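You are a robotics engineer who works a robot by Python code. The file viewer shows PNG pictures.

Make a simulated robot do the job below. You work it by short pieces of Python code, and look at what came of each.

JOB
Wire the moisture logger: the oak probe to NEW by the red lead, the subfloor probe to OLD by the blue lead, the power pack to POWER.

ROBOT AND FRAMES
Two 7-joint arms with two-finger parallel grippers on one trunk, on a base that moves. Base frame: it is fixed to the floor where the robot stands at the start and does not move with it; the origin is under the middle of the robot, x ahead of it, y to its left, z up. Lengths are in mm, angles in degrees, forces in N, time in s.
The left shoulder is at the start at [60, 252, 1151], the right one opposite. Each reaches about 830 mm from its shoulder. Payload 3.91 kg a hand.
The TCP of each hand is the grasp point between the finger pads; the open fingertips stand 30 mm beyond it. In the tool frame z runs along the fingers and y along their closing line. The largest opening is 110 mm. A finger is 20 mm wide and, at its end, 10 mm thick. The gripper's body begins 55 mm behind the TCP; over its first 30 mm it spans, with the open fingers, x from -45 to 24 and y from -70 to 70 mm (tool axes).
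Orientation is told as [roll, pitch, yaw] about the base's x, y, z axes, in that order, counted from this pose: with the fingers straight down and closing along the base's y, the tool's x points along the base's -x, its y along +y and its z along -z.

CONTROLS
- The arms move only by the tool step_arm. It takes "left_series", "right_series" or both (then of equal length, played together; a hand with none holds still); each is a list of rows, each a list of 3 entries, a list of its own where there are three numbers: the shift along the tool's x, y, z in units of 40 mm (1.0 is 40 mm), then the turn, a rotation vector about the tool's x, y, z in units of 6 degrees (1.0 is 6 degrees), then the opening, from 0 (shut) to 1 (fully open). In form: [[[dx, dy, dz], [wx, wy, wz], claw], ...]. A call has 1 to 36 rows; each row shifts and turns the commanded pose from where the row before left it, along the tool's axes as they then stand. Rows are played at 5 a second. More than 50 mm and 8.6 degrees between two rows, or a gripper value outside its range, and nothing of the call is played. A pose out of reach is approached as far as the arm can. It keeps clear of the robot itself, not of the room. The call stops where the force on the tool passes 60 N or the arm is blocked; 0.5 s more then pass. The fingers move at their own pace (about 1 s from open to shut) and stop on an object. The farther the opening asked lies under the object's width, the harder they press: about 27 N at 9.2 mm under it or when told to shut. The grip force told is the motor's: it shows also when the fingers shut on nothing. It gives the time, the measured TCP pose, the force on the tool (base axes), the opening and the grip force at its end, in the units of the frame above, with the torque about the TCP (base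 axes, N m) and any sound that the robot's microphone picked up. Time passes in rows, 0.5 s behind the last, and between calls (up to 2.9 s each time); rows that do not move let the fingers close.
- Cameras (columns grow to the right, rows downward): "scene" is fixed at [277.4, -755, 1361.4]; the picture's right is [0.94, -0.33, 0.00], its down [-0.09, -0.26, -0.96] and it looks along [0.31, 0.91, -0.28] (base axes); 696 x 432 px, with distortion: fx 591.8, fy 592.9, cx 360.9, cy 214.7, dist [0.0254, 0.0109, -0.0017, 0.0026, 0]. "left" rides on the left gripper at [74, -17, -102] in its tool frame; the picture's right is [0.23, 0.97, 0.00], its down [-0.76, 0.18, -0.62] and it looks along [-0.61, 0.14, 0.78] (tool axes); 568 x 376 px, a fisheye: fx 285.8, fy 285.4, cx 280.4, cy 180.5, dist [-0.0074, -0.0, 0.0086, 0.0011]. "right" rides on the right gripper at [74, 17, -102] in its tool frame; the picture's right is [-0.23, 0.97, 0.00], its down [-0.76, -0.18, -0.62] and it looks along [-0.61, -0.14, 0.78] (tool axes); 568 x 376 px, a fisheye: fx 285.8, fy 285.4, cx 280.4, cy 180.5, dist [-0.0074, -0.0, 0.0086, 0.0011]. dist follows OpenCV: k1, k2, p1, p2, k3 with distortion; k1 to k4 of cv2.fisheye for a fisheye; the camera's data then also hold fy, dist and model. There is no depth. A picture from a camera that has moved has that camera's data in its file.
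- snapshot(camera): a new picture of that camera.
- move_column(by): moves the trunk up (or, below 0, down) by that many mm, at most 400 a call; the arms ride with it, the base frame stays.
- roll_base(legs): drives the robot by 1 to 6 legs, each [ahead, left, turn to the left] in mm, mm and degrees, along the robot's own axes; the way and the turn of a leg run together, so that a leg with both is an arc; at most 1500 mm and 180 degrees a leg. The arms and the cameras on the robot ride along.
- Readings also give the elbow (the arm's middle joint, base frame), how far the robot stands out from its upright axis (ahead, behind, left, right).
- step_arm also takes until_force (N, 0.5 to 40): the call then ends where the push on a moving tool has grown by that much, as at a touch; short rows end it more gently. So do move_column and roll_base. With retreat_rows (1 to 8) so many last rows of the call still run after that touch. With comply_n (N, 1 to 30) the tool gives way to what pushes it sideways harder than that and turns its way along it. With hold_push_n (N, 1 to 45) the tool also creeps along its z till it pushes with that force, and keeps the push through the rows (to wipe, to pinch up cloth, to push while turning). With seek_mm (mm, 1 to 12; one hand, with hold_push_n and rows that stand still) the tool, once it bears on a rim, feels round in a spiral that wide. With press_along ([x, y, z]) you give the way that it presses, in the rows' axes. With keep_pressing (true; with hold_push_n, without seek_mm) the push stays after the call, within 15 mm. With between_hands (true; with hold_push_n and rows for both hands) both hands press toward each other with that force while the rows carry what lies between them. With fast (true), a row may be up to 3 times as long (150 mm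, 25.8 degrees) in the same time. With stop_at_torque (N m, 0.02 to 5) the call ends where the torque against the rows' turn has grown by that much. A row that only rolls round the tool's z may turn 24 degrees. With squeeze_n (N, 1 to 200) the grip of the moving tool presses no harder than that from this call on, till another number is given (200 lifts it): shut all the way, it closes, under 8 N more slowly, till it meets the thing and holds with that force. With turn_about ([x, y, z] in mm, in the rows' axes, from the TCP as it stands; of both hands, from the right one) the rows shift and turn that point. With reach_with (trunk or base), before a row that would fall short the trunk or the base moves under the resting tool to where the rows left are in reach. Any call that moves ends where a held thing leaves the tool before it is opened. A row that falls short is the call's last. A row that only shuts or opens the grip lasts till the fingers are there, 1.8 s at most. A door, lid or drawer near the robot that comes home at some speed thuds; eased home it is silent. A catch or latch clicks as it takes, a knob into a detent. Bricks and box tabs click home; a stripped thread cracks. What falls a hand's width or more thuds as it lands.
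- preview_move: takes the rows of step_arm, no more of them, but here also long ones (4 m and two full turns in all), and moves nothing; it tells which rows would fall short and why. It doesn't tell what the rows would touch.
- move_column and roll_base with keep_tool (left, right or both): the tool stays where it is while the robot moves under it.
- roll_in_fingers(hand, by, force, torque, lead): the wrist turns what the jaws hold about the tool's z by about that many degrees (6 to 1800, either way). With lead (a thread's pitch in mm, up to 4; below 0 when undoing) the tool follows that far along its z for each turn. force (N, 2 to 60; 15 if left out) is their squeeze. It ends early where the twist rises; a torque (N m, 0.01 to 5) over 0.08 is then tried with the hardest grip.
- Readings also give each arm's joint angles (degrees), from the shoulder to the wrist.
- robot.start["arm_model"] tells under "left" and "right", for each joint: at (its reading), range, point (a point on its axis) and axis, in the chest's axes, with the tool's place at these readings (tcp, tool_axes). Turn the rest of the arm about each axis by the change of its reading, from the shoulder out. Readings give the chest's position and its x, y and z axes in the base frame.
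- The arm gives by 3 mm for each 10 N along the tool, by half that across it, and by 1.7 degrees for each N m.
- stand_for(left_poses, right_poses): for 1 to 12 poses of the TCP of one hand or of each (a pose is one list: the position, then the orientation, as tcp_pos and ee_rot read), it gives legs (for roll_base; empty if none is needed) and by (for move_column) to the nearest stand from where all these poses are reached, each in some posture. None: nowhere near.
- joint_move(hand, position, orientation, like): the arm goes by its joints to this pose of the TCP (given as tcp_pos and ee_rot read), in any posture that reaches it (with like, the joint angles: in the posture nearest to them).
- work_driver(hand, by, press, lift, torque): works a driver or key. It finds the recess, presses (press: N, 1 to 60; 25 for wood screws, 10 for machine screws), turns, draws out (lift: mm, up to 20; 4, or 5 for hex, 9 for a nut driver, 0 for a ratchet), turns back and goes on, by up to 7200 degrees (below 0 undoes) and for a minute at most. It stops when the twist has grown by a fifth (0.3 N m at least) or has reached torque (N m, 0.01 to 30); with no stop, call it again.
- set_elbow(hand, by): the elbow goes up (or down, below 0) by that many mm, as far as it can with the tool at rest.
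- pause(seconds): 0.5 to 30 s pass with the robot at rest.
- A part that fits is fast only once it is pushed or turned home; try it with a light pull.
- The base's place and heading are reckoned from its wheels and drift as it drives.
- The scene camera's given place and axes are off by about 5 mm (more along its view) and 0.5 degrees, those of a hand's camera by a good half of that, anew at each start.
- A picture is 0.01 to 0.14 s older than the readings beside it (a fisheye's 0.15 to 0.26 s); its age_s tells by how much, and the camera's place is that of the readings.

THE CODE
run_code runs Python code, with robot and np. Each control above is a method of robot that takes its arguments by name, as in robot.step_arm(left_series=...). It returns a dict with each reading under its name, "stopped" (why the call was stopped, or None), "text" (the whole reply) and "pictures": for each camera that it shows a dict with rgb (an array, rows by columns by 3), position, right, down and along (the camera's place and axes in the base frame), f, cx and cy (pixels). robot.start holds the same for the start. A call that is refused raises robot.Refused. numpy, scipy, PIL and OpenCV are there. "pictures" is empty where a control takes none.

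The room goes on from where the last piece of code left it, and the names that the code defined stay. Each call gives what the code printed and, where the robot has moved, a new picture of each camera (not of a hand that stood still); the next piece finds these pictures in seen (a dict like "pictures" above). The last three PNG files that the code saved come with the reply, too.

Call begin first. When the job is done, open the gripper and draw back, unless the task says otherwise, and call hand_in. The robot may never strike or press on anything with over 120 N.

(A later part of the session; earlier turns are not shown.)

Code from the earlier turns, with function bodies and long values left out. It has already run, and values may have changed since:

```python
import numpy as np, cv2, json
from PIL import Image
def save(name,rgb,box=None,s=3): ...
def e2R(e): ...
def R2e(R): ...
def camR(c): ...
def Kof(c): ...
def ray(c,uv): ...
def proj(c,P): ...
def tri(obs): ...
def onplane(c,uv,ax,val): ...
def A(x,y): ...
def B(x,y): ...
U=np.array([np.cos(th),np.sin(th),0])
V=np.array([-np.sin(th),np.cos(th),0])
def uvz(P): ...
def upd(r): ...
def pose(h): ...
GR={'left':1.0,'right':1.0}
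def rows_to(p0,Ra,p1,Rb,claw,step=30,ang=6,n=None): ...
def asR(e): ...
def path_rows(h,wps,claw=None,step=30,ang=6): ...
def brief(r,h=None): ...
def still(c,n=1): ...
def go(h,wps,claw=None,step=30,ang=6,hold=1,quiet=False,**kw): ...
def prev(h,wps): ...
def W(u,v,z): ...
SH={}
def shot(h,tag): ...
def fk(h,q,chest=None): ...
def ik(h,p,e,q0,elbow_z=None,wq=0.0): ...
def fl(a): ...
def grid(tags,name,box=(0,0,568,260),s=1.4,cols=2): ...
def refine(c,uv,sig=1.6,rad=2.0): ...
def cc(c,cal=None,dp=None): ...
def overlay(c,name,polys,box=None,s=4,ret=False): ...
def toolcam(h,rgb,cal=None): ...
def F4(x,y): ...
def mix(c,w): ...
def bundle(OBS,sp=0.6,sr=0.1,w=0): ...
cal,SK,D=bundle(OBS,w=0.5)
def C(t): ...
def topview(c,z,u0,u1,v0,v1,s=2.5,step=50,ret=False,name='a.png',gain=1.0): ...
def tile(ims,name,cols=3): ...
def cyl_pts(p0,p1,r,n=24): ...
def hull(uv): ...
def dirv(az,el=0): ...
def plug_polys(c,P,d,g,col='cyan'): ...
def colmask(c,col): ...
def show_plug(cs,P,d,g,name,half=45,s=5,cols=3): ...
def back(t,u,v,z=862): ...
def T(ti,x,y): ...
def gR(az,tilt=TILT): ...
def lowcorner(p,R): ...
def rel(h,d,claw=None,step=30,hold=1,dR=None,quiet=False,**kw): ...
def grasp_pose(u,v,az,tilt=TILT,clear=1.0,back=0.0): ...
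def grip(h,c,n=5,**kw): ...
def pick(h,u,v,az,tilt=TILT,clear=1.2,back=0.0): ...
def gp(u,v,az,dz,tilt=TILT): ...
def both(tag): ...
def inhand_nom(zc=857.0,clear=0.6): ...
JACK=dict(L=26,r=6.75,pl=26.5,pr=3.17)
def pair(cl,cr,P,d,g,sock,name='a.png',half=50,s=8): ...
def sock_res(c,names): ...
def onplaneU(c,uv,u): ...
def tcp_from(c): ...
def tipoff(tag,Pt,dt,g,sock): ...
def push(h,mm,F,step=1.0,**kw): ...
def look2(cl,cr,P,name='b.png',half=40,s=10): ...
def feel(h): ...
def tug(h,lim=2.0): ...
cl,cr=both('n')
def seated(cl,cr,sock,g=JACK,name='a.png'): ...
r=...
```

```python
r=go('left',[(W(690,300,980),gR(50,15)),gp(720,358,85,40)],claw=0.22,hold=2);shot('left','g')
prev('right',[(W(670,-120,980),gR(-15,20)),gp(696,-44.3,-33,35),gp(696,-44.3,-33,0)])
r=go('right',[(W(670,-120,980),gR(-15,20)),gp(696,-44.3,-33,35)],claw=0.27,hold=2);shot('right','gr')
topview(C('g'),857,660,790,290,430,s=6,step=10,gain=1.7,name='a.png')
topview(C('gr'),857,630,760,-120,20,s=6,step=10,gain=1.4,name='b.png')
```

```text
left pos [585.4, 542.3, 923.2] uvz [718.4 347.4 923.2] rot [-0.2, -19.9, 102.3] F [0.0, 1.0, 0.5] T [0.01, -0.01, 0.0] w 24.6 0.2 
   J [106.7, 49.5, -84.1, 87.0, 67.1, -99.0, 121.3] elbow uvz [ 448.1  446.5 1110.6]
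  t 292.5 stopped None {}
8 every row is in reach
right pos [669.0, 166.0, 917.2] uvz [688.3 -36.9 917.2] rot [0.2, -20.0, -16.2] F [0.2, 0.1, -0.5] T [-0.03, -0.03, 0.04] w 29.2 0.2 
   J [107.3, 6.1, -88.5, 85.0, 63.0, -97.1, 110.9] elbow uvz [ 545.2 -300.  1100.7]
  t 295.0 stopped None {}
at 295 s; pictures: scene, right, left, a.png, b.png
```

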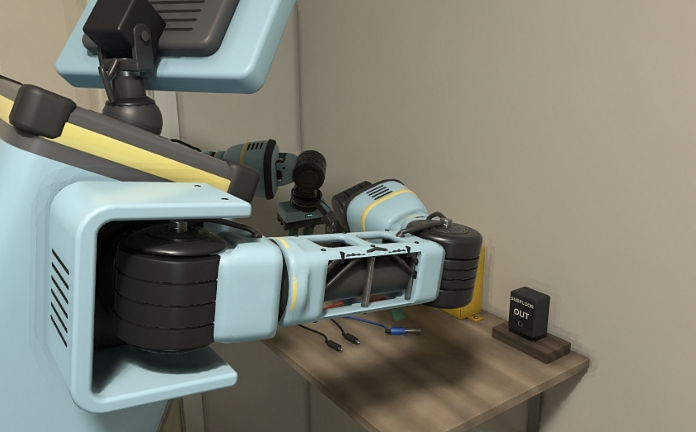

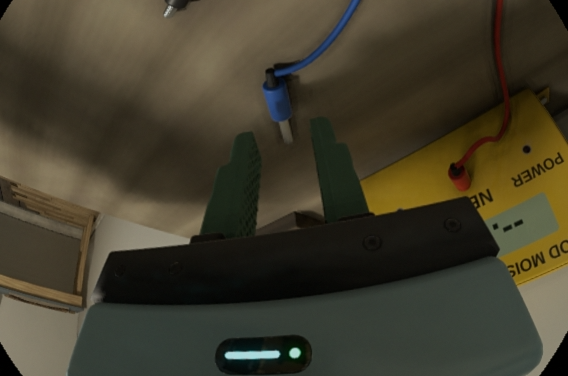

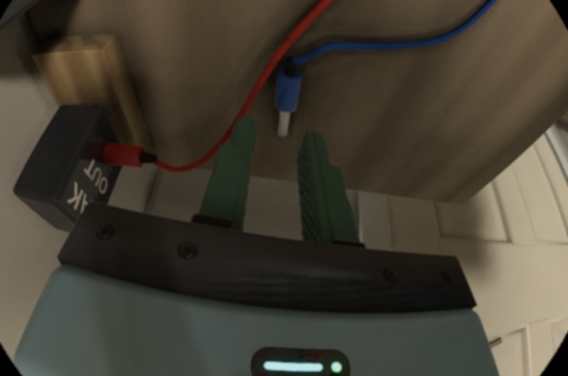

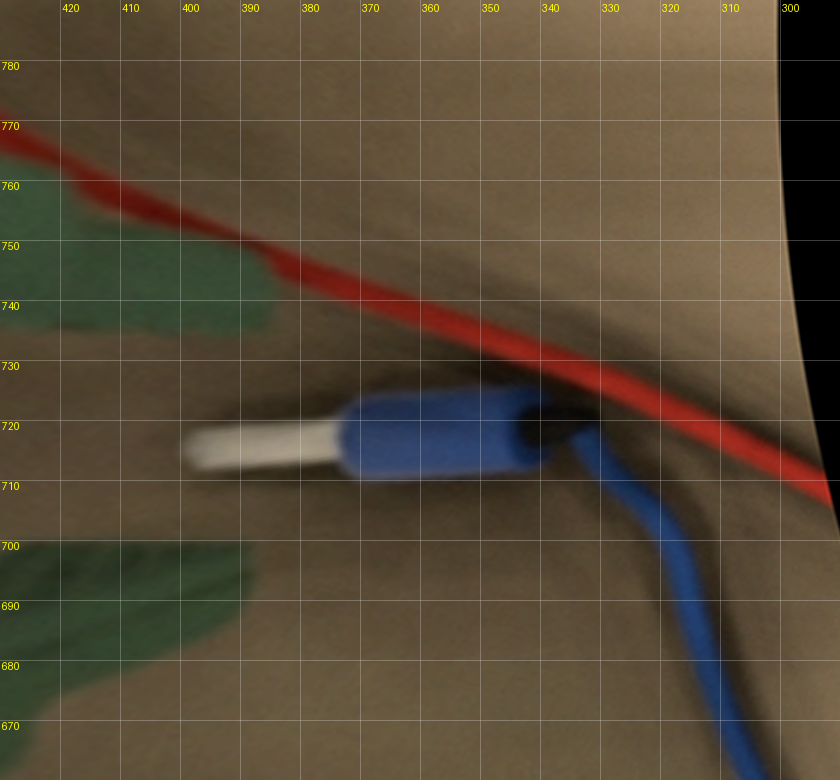

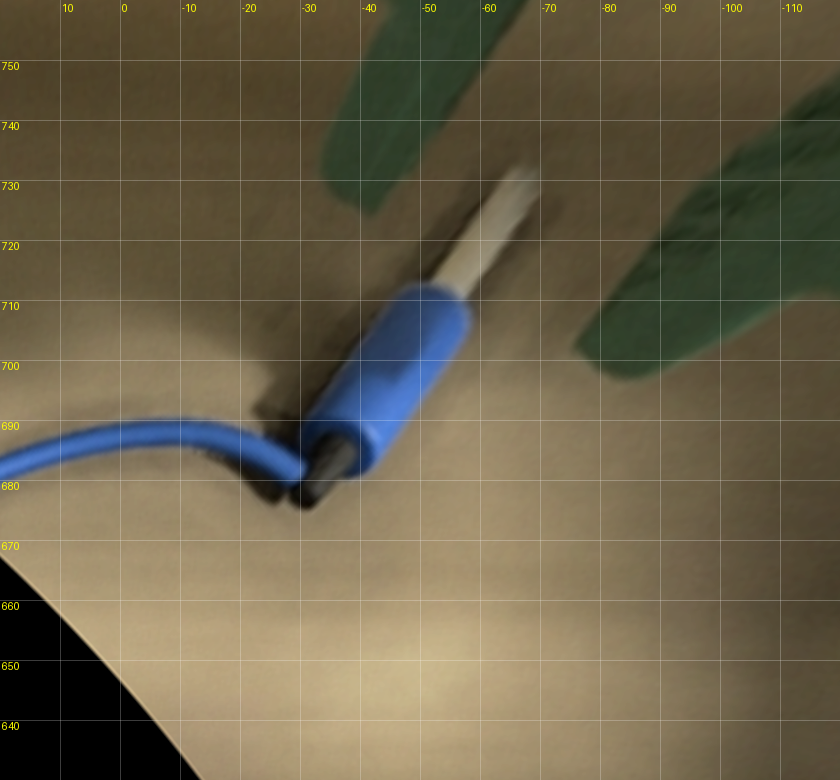

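```python
r=go('left',[gp(716.6,377,93,30)],claw=0.19,quiet=True)
r=go('left',[gp(716.6,377,93,3)],step=4,hold=1,until_force=3);shot('left','g1')
r=go('left',[gp(717.5,356.5,93,1.5)],step=3,hold=1,until_force=3);shot('left','g2')
r=go('left',[gp(717.5,356.5,93,0)],step=1,hold=0,until_force=3);print(lowcorner(*pose('left')))
r=pick('right',696.8,-44.2,-34);shot('right','g3')
ims=[overlay(SH[t],None,[],(190,30,370,210),3,ret=True) for t in ('g1','g2','g3')];tile([Image.fromarray(np.clip(np.array(i)*1.6,0,255).astype(np.uint8)) for i in ims],'a.png',3)
```

```text
left pos [578.0, 561.6, 885.3] uvz [716.9 368.1 885.3] rot [0.1, -20.0, 109.8] F [-0.7, 0.4, 0.0] T [0.04, 0.04, 0.02] w 20.7 0.0 
   J [102.3, 49.2, -84.0, 82.2, 65.7, -96.5, 125.4] elbow uvz [ 449.1  444.9 1096. ]
  t 297.6 stopped None {}
left pos [585.7, 542.0, 883.7] uvz [718.6 347.1 883.7] rot [0.1, -20.0, 109.8] F [0.5, 0.2, 0.3] T [0.02, 0.03, 0.01] w 20.6 0.1 
   J [101.9, 47.0, -83.6, 82.6, 65.5, -97.6, 127.8] elbow uvz [ 458.8  433.8 1093.7]
  t 299.6 stopped None {}
left pos [586.4, 539.8, 883.0] uvz [718.6 344.8 883. ] rot [0.0, -20.0, 110.3] F [0.3, -0.4, 0.5] T [0.0, 0.02, 0.03] w 20.6 0.0 
   J [101.8, 46.9, -83.6, 82.6, 65.6, -97.7, 128.4] elbow uvz [ 459.6  430.9 1091.2]
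  t 300.2 stopped None {}
851.3890199431661
right pos [668.4, 163.9, 881.6] uvz [687.1 -38.7 881.6] rot [-0.1, -20.0, -16.8] F [-0.4, 0.1, -0.1] T [-0.01, 0.02, -0.01] w 29.2 0.0 
   J [104.1, 5.9, -90.2, 83.7, 60.2, -94.9, 111.7] elbow uvz [ 542.2 -296.9 1080.4]
  t 302.1 stopped None {}
low corner 849.9890628801664
right pos [668.1, 164.0, 881.5] uvz [686.9 -38.5 881.5] rot [-0.1, -20.3, -16.8] F [0.3, 0.3, -0.5] T [0.0, -0.01, -0.01] w 12.7 26.5 
   J [104.1, 5.7, -90.4, 83.8, 59.9, -95.1, 112.0] elbow uvz [ 542.2 -296.9 1080.4]
  t 303.5 stopped None {}
at 304 s; pictures: scene, right, left, a.png
```

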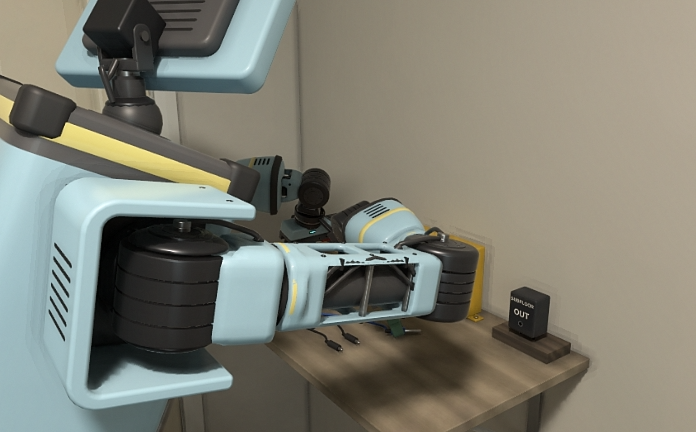

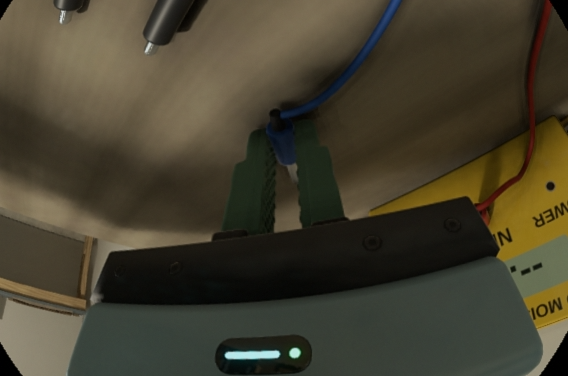

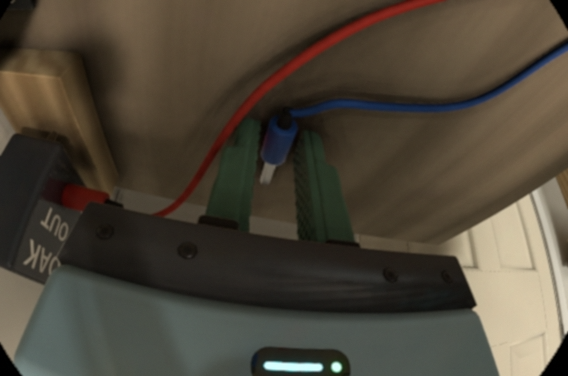

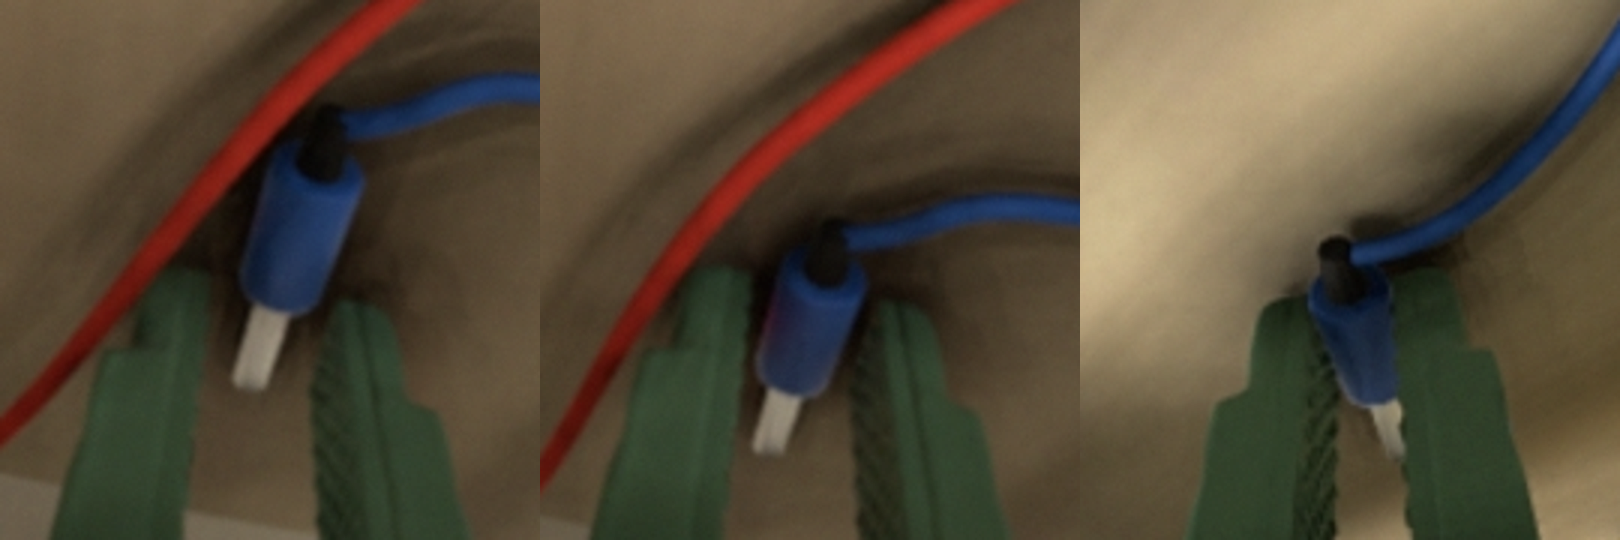

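```python
r=grip('left',0.0)
def go2(wl,wr,step=14,ang=4,hold=1,**kw):
    (pl,Rl),(pr,Rr)=pose('left'),pose('right');L=[];Rr_=[]
    for (a,A_),(b,B_) in zip(wl,wr):
        n=max(len(rows_to(pl,Rl,a,A_,0,step,ang)),len(rows_to(pr,Rr,b,B_,0,step,ang)))
        L+=rows_to(pl,Rl,a,A_,GR['left'],n=n);Rr_+=rows_to(pr,Rr,b,B_,GR['right'],n=n);pl,Rl,pr,Rr=a,A_,b,B_
    L+=still(GR['left'],hold);Rr_+=still(GR['right'],hold)
    while L:
        r=upd(robot.step_arm(left_series=L[:36],right_series=Rr_[:36],**kw));L=L[36:];Rr_=Rr_[36:]
        if r['stopped']: break
    brief(r);return r
if r['left_width']>10:
    r=go2([gp(680,352,85,4),gp(630,320,70,25),gp(600,260,50,110)],[gp(685,-44,-34,10),gp(640,-44,-30,30),gp(610,-60,-20,110)])
    shot('left','a');shot('right','b');grid(['a','b'],'a.png')
```

```text
left pos [586.3, 539.8, 882.9] uvz [718.5 344.8 882.9] rot [0.0, -20.0, 110.3] F [0.6, 0.1, -0.3] T [-0.03, 0.01, 0.02] w 12.7 26.8 
   J [101.8, 46.9, -83.6, 82.6, 65.6, -97.7, 128.4] elbow uvz [ 459.6  430.9 1091.2]
  t 304.9 stopped None {}
left pos [492.1, 415.5, 991.8] uvz [592.1 253.5 991.8] rot [-0.3, -20.3, 67.1] F [-0.1, 0.1, -0.2] T [0.02, 0.02, 0.01] w 12.7 27.0 
   J [110.2, 58.2, -79.5, 127.7, 72.9, -105.6, 115.8] elbow uvz [ 412.9  479.6 1134.6]
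right pos [592.0, 120.8, 995.1] uvz [601.5 -57.6 995.1] rot [0.0, -20.2, -3.5] F [-0.2, -0.5, -0.2] T [0.01, -0.02, -0.01] w 12.7 27.5 
   J [119.2, 13.9, -89.2, 110.2, 75.7, -99.3, 115.5] elbow uvz [ 544.7 -344.8 1168.1]
  t 308.7 stopped None {}
at 309 s; pictures: scene, right, left, a.png
```

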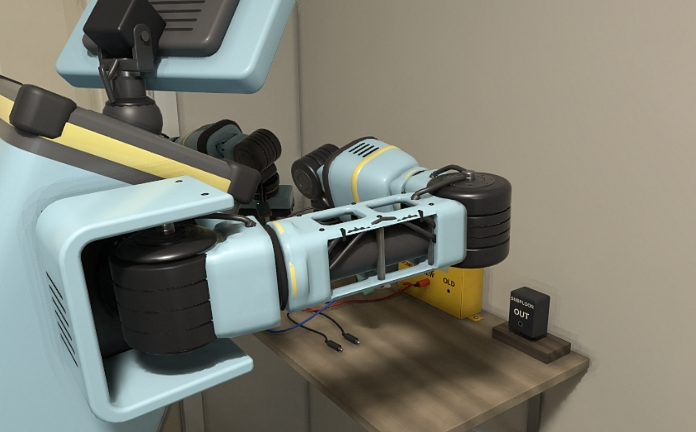

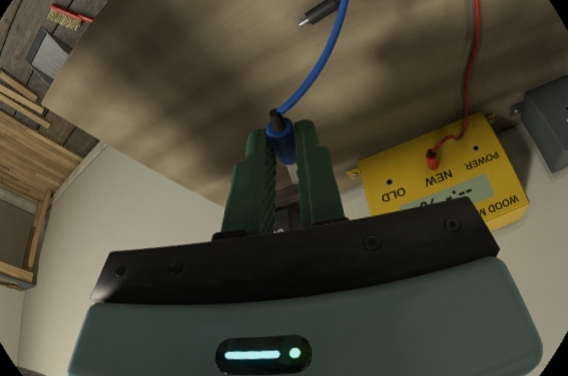

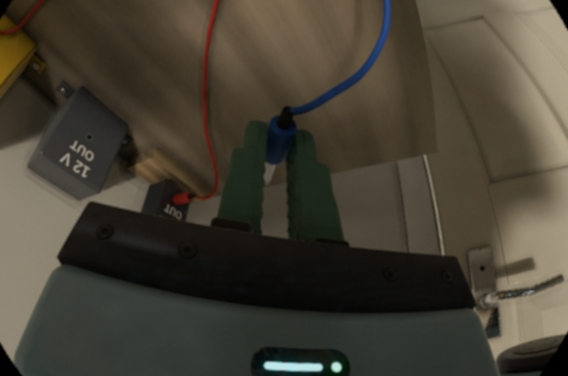

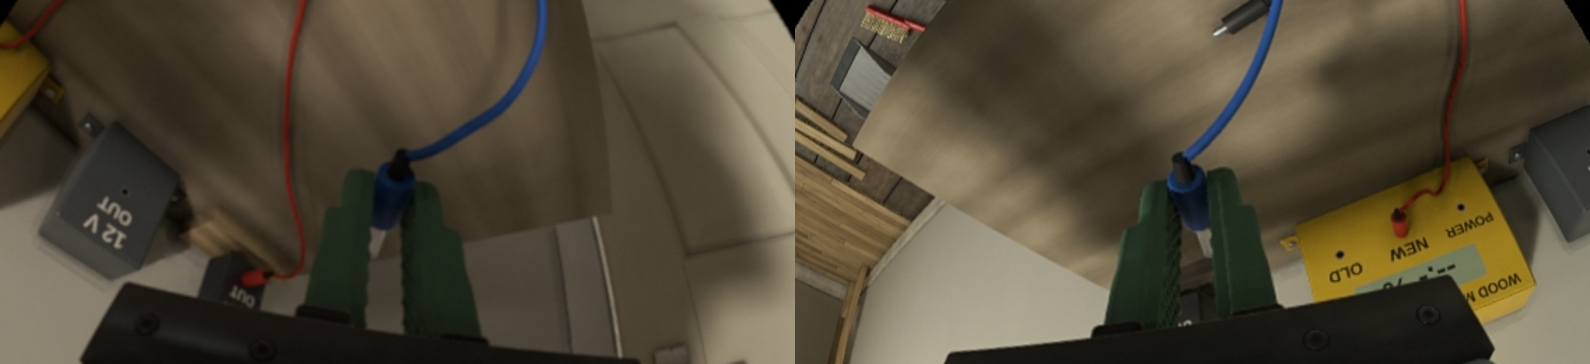

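```python
r=go2([gp(630,170,15,200),gp(660,-70,-10,200)],[gp(620,-90,-5,200),gp(660,-300,5,200)],step=18)
shot('scene','sc');shot('left','a');shot('right','b')
if not r['stopped']:
    r=go2([gp(730,-90,-15,110),gp(755,-70,-5,55),gp(760,-37,0,43)],[gp(730,-310,10,110),gp(755,-280,10,55),gp(750,-240,10,45)],step=14,hold=2)
save('a.png',SH['sc']['rgb'],None,1.5)
```

```text
left pos [643.0, 126.2, 1081.7] uvz [ 651.8  -67.3 1081.7] rot [0.1, -20.1, 7.1] F [0.1, 0.5, -1.2] T [0.0, -0.03, -0.02] w 12.7 27.6 
   J [124.5, 10.5, -80.7, 96.3, 80.3, -94.8, 74.7] elbow uvz [ 542.4  242.5 1201.7]
right pos [710.4, -95.7, 1082.1] uvz [ 651.4 -299.2 1082.1] rot [0.1, -19.6, 21.9] F [-0.4, 0.9, -0.4] T [-0.04, 0.01, 0.0] w 12.7 26.7 
   J [122.5, 56.3, -77.6, 116.4, 85.3, -93.1, 54.6] elbow uvz [ 421.3 -554.6 1177.7]
  t 313.9 stopped None {}
left pos [728.8, 180.3, 925.4] uvz [749.7 -40.7 925.4] rot [-0.5, -19.6, 17.1] F [0.5, 0.4, 0.2] T [-0.04, -0.02, 0.02] w 12.7 26.6 
   J [110.6, 9.7, -90.5, 78.6, 67.0, -80.5, 70.7] elbow uvz [ 547.6  237.5 1120. ]
right pos [777.9, -14.7, 926.0] uvz [ 739.6 -241.5  926. ] rot [-0.3, -19.9, 27.1] F [-0.1, 0.4, -0.8] T [0.01, 0.03, 0.02] w 12.7 27.5 
   J [107.5, 41.9, -86.2, 98.4, 68.9, -75.9, 48.4] elbow uvz [ 482.2 -492.2 1110.9]
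  t 318.1 stopped None {}
at 318 s; pictures: scene, right, left, a.png
```

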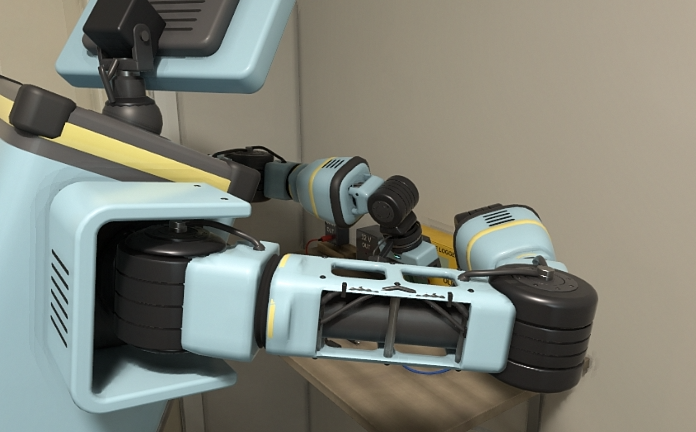

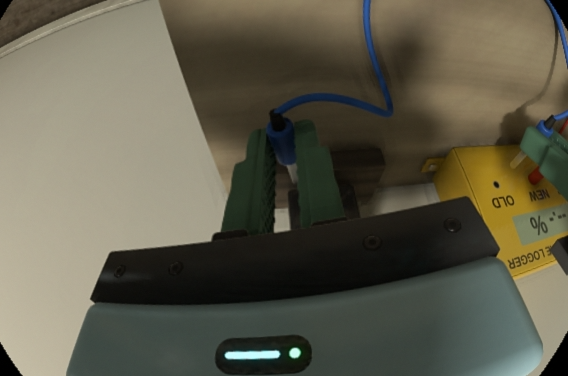

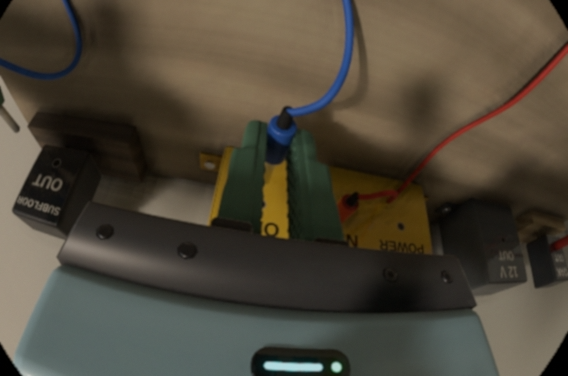

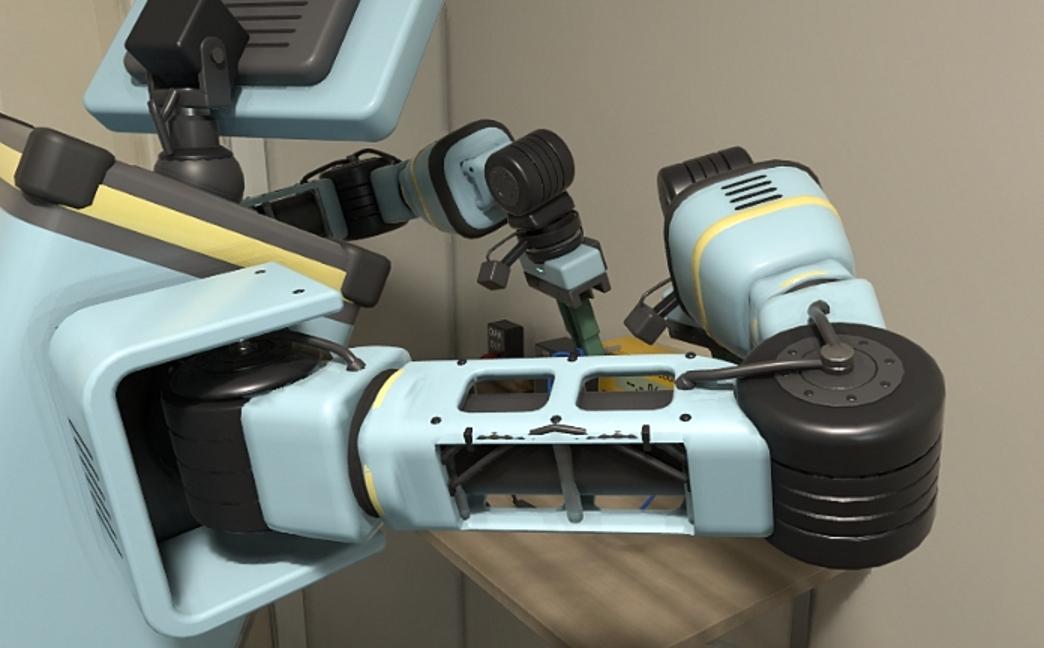

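```python
r=go('right',[gp(745,-240,25,45)],quiet=True)
cl,cr=both('n');sock_res(cl,['POWER']);sock_res(cr,['OLD']);Pt,dt=inhand_nom(clear=1.1);o=tipoff('nL',Pt,dt,JACK,'OLD')
r=go('left',[(pose('left')[0]+W(-6-o[0],0.6-o[1],-0.3-o[2]),gR(0))],step=6,hold=2)
cl,cr=both('n');sock_res(cl,['POWER']);sock_res(cr,['OLD']);o=tipoff('nL',Pt,dt,JACK,'OLD')
p,R=tcp_from(SH['nL']);pair(cl,cr,p+R@Pt,R@dt,JACK,'OLD',half=40,s=10);look2(cl,cr,p+R@Pt+R@dt*25)
```

```text
POWER px res [ 0.55 -0.55] on panel [-0.    0.66 -0.6 ]
  OLD px res [ 0.35 -2.5 ] on panel [-0.    2.04 -3.05]
tip-socket [-33.09  -1.77   0.02] dir deg [-0.11 -0.42]
left pos [752.1, 190.6, 924.0] uvz [775.  -37.6 924. ] rot [0.0, -19.9, 16.9] F [-0.6, 0.2, 0.2] T [0.02, -0.02, -0.03] w 12.7 27.1 
   J [110.4, 7.4, -89.9, 71.0, 67.2, -79.1, 65.4] elbow uvz [ 546.4  225.3 1116.5]
  t 321.6 stopped None {}
  POWER px res [ 0.3  -0.85] on panel [-0.    0.45 -0.8 ]
  OLD px res [-0.85 -3.  ] on panel [-0.    0.29 -3.67]
tip-socket [-5.57  0.22  0.09] dir deg [-0.16 -0.12]
origin [228. 130.]
origin [421. 162.]
at 323 s; pictures: scene, right, left, a.png, b.png
```

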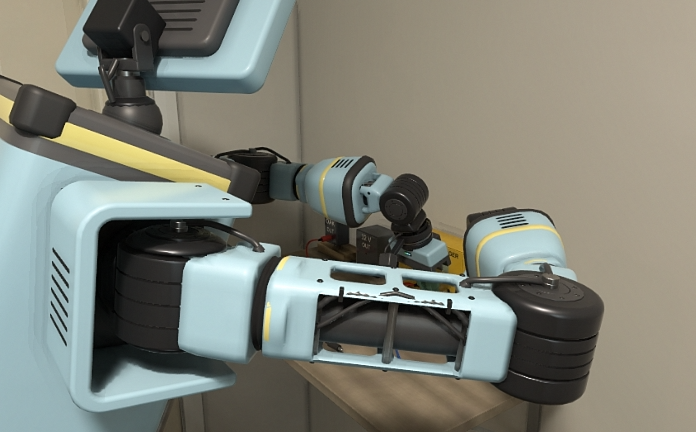

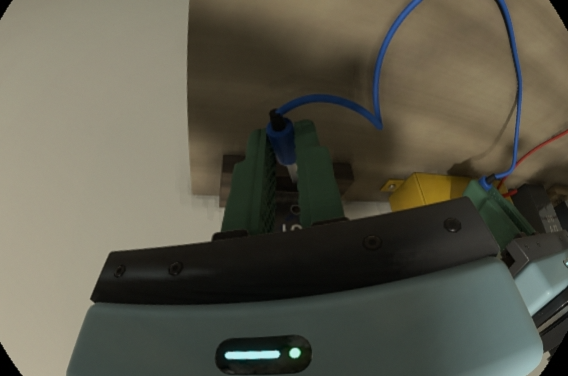

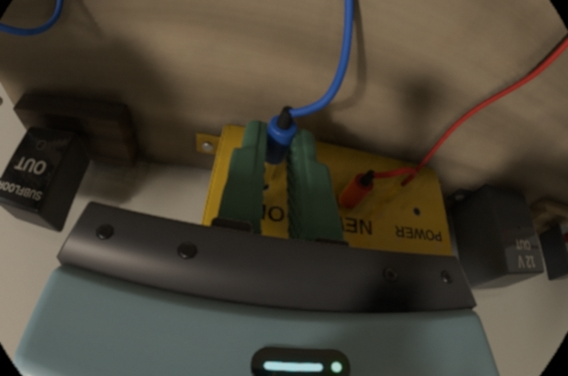

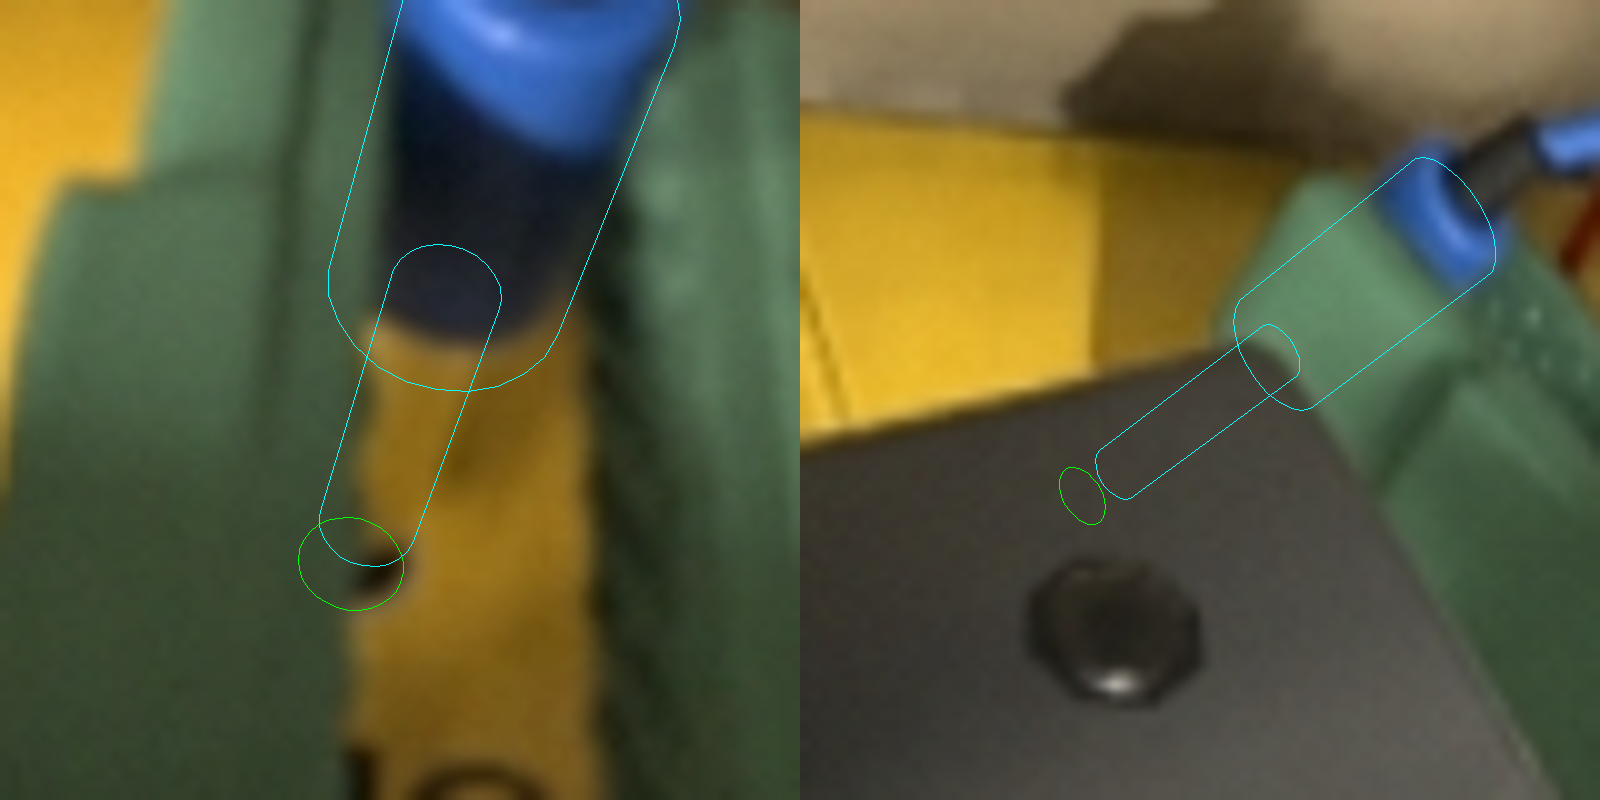

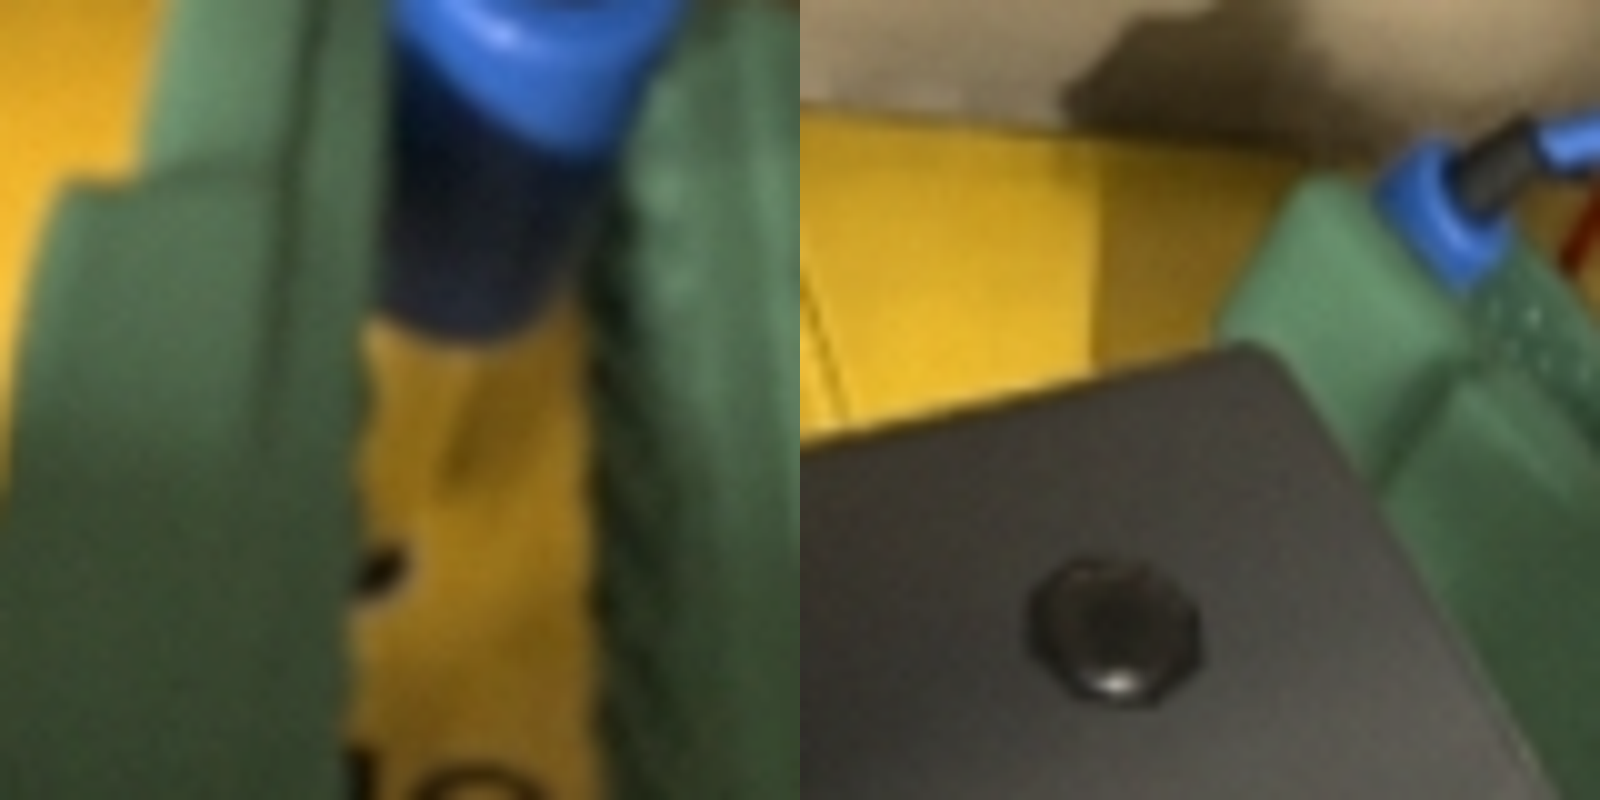

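```python
r=rel('left',(0,0.4,-0.2),step=2,quiet=True)
r=push('left',14,5);f=feel('left')
if not r['stopped'] and abs(f[1])<4 and abs(f[2])<4:
    r=push('left',12,8);f=feel('left')
shot('left','a');overlay(SH['a'],'a.png',[],(190,60,370,240),4)
```

```text
u,v,z [789.  -36.6 925.6] F uvz [-0.9 -0.7 -0.3] T [0.0, -0.01, -0.07] w 12.7 |  []
  feel [789.  -36.6 925.6] F [-0.3 -1.2 -0.3] []
u,v,z [797.4 -37.5 926.6] F uvz [-6.3 -0.6  0.2] T [-0.02, 0.1, 0.03] w 12.7 |  []
  feel [797.4 -37.5 926.5] F [-6.5  0.8 -1.3] []
at 331 s; pictures: scene, left, a.png
```

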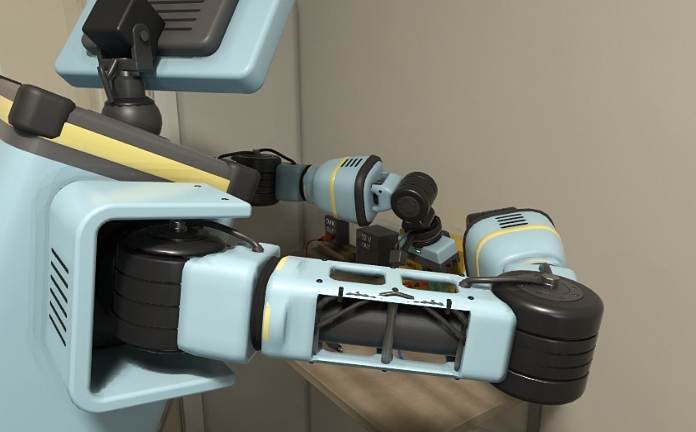

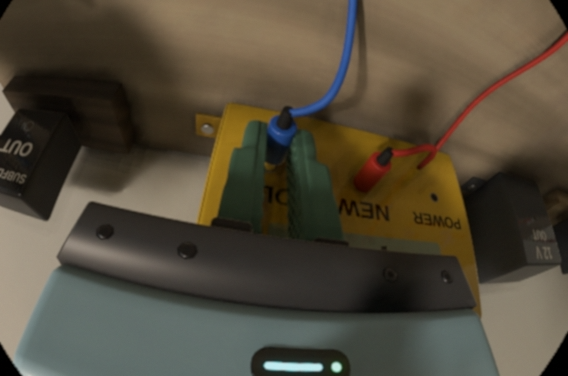

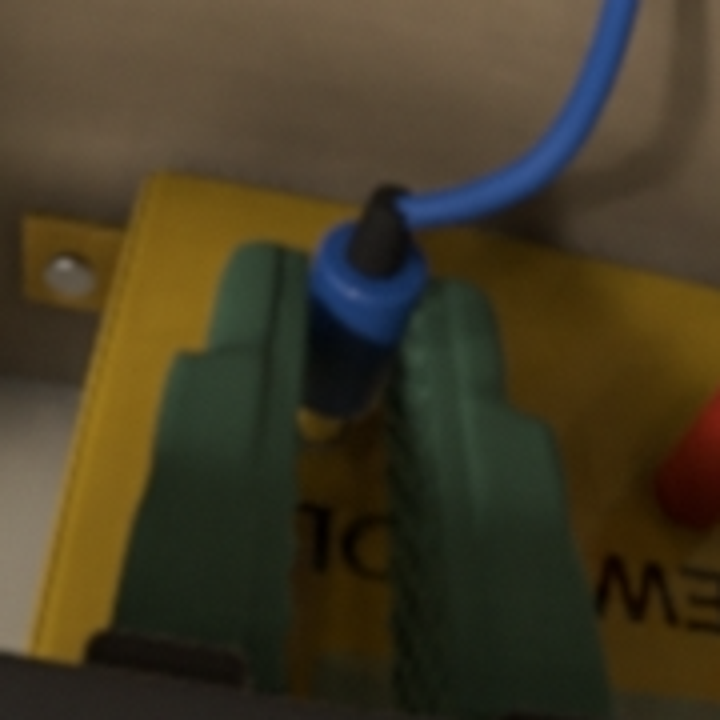

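```python
def heard(r): return [l for l in r['text'].split('\n') if 'heard' in l]
r=push('left',10,9);f=feel('left');snap=bool(heard(r))
for i in range(4):
    if snap or f[0]<-16: break
    r=push('left',2,8,step=0.7);snap=bool(heard(r));f=feel('left')
print(snap)
```

```text
u,v,z [807.9 -36.8 925.1] F uvz [-9.3 -0.3 -1.8] T [-0.14, 0.27, 0.0] w 12.7 |  []
  feel [807.9 -36.8 925.1] F [-8.1 -1.6 -1.4] []
u,v,z [809.9 -37.7 924.8] F uvz [-9.   0.8 -0.1] T [-0.06, 0.2, 0.04] w 12.7 |  ['heard: snap']
  feel [810.  -37.7 924.7] F [-8.2  0.2 -0.1] []
True
at 337 s; pictures: scene, left
```

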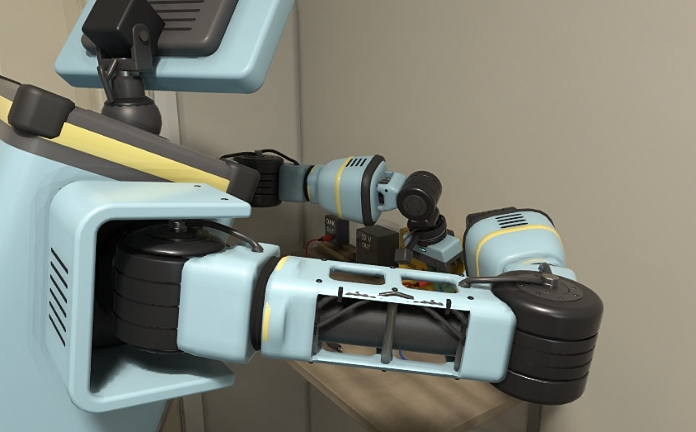

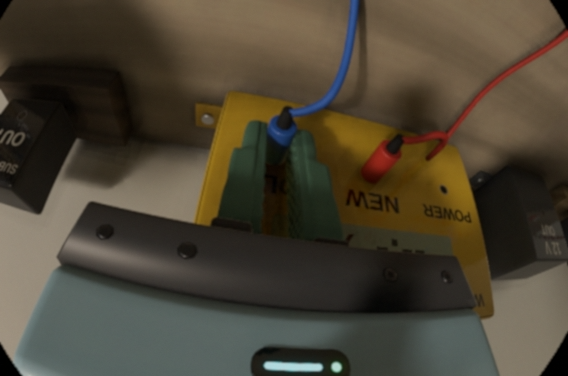

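```python
r=push('left',1.2,8,step=0.6);tug('left')
r=grip('left',0.24,4)
r=rel('left',(-4,0,18),step=6,quiet=True)
r=rel('left',(-30,0,25),step=12,quiet=True);shot('left','old')
r=go('left',[(W(720,-20,985),gR(-25,25)),(W(715,-30,955),gR(-50,30))],claw=1.0,hold=2)
r=go('right',[gp(760,-213,0,42)],step=8,hold=2)
cl,cr=both('n');sock_res(cl,['SUB']);sock_res(cr,['OLD'])
PtR,dtR=inhand_nom(clear=0.3);o=tipoff('nR',PtR,dtR,JACK,'SUB')
p,R=tcp_from(SH['nR']);pair(cl,cr,p+R@PtR,R@dtR,JACK,'SUB',half=45,s=9)
seated(C('old'),cl,'OLD',name='b.png')
```

```text
u,v,z [808.6 -35.6 926.5] F uvz [-10.5   0.3  -1.8] T [-0.04, 0.29, 0.03] w 12.7 |  []
  feel [808.6 -35.6 926.5] F [-11.1   0.8  -1. ] []
  feel [808.7 -35.5 926.5] F [-8.8 -0.  -1.4] []
  feel [808.5 -35.5 926.3] F [-7.5 -0.1  0.3] []
  feel [808.4 -35.5 926.2] F [-3.8 -0.4 -1.6] []
  feel [808.4 -35.4 926.2] F [-0.6 -2.4 -2.7] []
  feel [808.4 -35.4 926.1] F [-0.5 -0.7 -2.7] []
  feel [808.4 -35.4 926.1] F [ 1.9 -1.8 -2.8] []
  feel [808.4 -35.4 926.1] F [ 1.5 -1.7 -3.4] []
  feel [808.3 -35.4 926. ] F [ 4.7 -2.5 -4.2] []
  feel [808.2 -35.5 926. ] F [ 2.6 -1.4 -2.1] []
left pos [782.9, 199.7, 926.0] uvz [807.1 -37.9 926. ] rot [0.2, -20.3, 16.8] F [0.0, 0.0, 0.4] T [-0.01, 0.02, 0.0] w 26.9 0.1 
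   J [110.0, 3.5, -88.5, 59.8, 67.5, -77.3, 58.2] elbow uvz [ 545.4  202.3 1116.7]
  t 352.0 stopped None {}
left pos [694.0, 178.9, 956.4] uvz [716.  -31.8 956.4] rot [-0.3, -29.7, -33.0] F [0.3, -0.2, 0.1] T [0.0, 0.01, 0.01] w 109.9 0.0 
   J [109.6, 24.7, -86.8, 96.2, 73.2, -63.6, 23.7] elbow uvz [ 524.2  323.2 1117.7]
  t 357.3 stopped None {}
right pos [778.2, 16.4, 924.0] uvz [ 749.  -211.8  924. ] rot [0.3, -20.1, 16.6] F [-0.1, 0.1, -0.5] T [0.0, 0.0, -0.02] w 12.7 26.1 
   J [107.9, 35.3, -86.4, 94.9, 66.0, -79.5, 61.6] elbow uvz [ 501.8 -458.9 1110.2]
  t 358.8 stopped None {}
  SUB px res [2.35 3.  ] on panel [0.   5.58 4.56]
  OLD px res [-2.35  3.  ] on panel [-0.   -4.04  2.24]
tip-socket [-31.87   1.24   1.19] dir deg [-0.18  0.12]
origin [152. 134.]
origin [248. 125.]
at 360 s; pictures: scene, right, left, a.png, b.png
```

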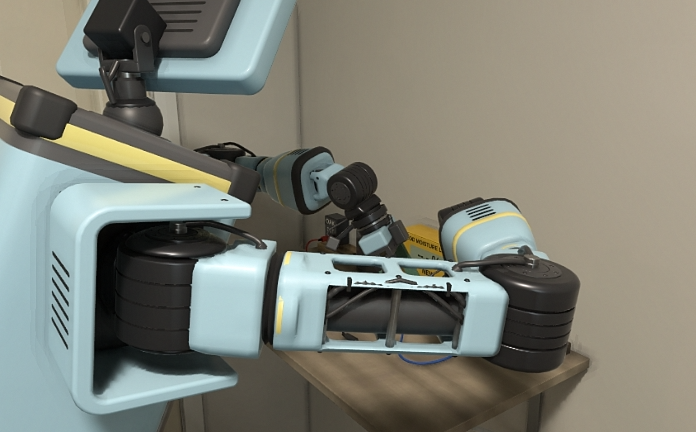

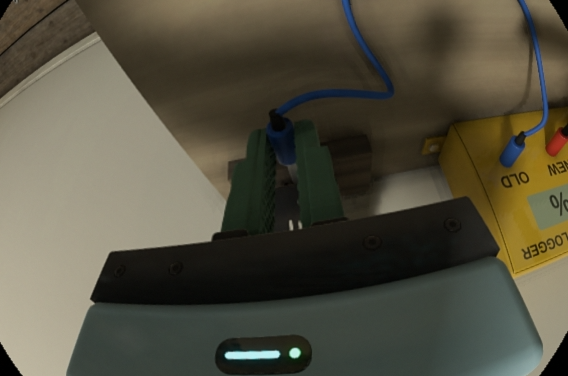

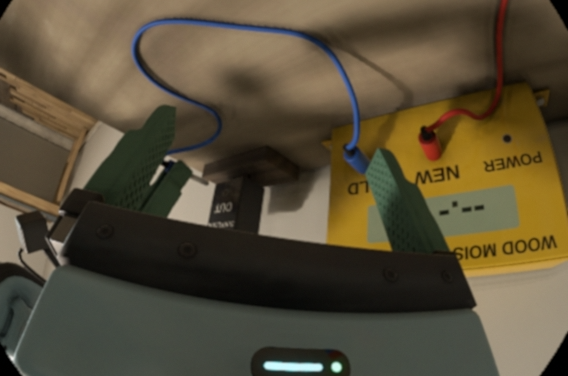

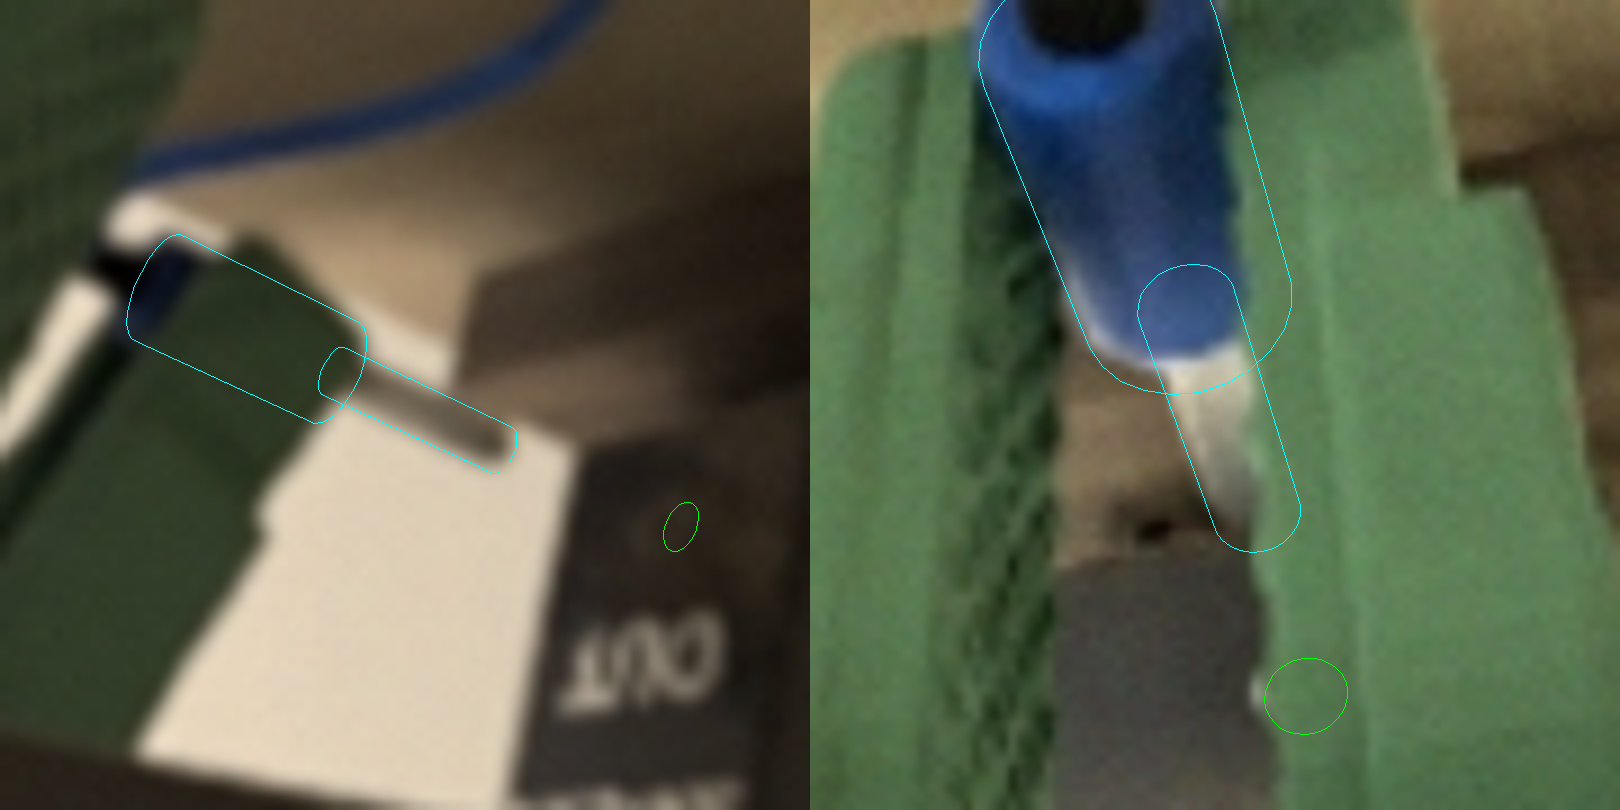

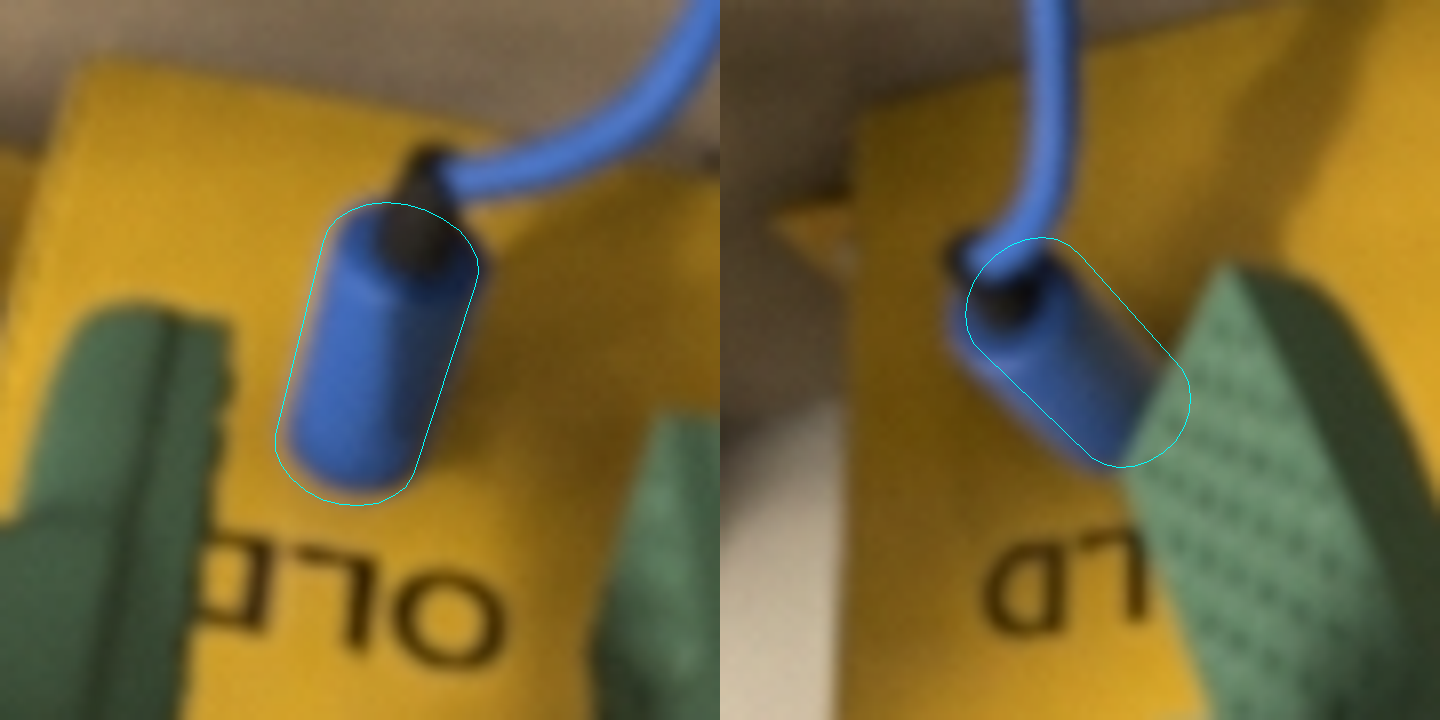

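```python
r=go('right',[(pose('right')[0]+W(-7-o[0],-o[1],0.3-o[2]),gR(0))],step=6,hold=2)
cl,cr=both('n');o=tipoff('nR',PtR,dtR,JACK,'SUB')
p,R=tcp_from(SH['nR']);pair(cl,cr,p+R@PtR,R@dtR,JACK,'SUB',half=40,s=10);look2(cl,cr,p+R@PtR+R@dtR*25)
```

```text
right pos [803.0, 23.0, 924.3] uvz [ 774.6 -212.8  924.3] rot [-0.3, -19.8, 16.9] F [-0.3, -0.3, 0.0] T [0.0, -0.02, 0.02] w 12.7 26.9 
   J [107.9, 32.6, -85.9, 87.8, 66.7, -78.7, 57.0] elbow uvz [ 509.2 -446.7 1109. ]
  t 361.3 stopped None {}
tip-socket [-7.12 -0.54  1.24] dir deg [-0.21 -0.19]
origin [173. 147.]
origin [253. 130.]
at 362 s; pictures: scene, right, a.png, b.png
```

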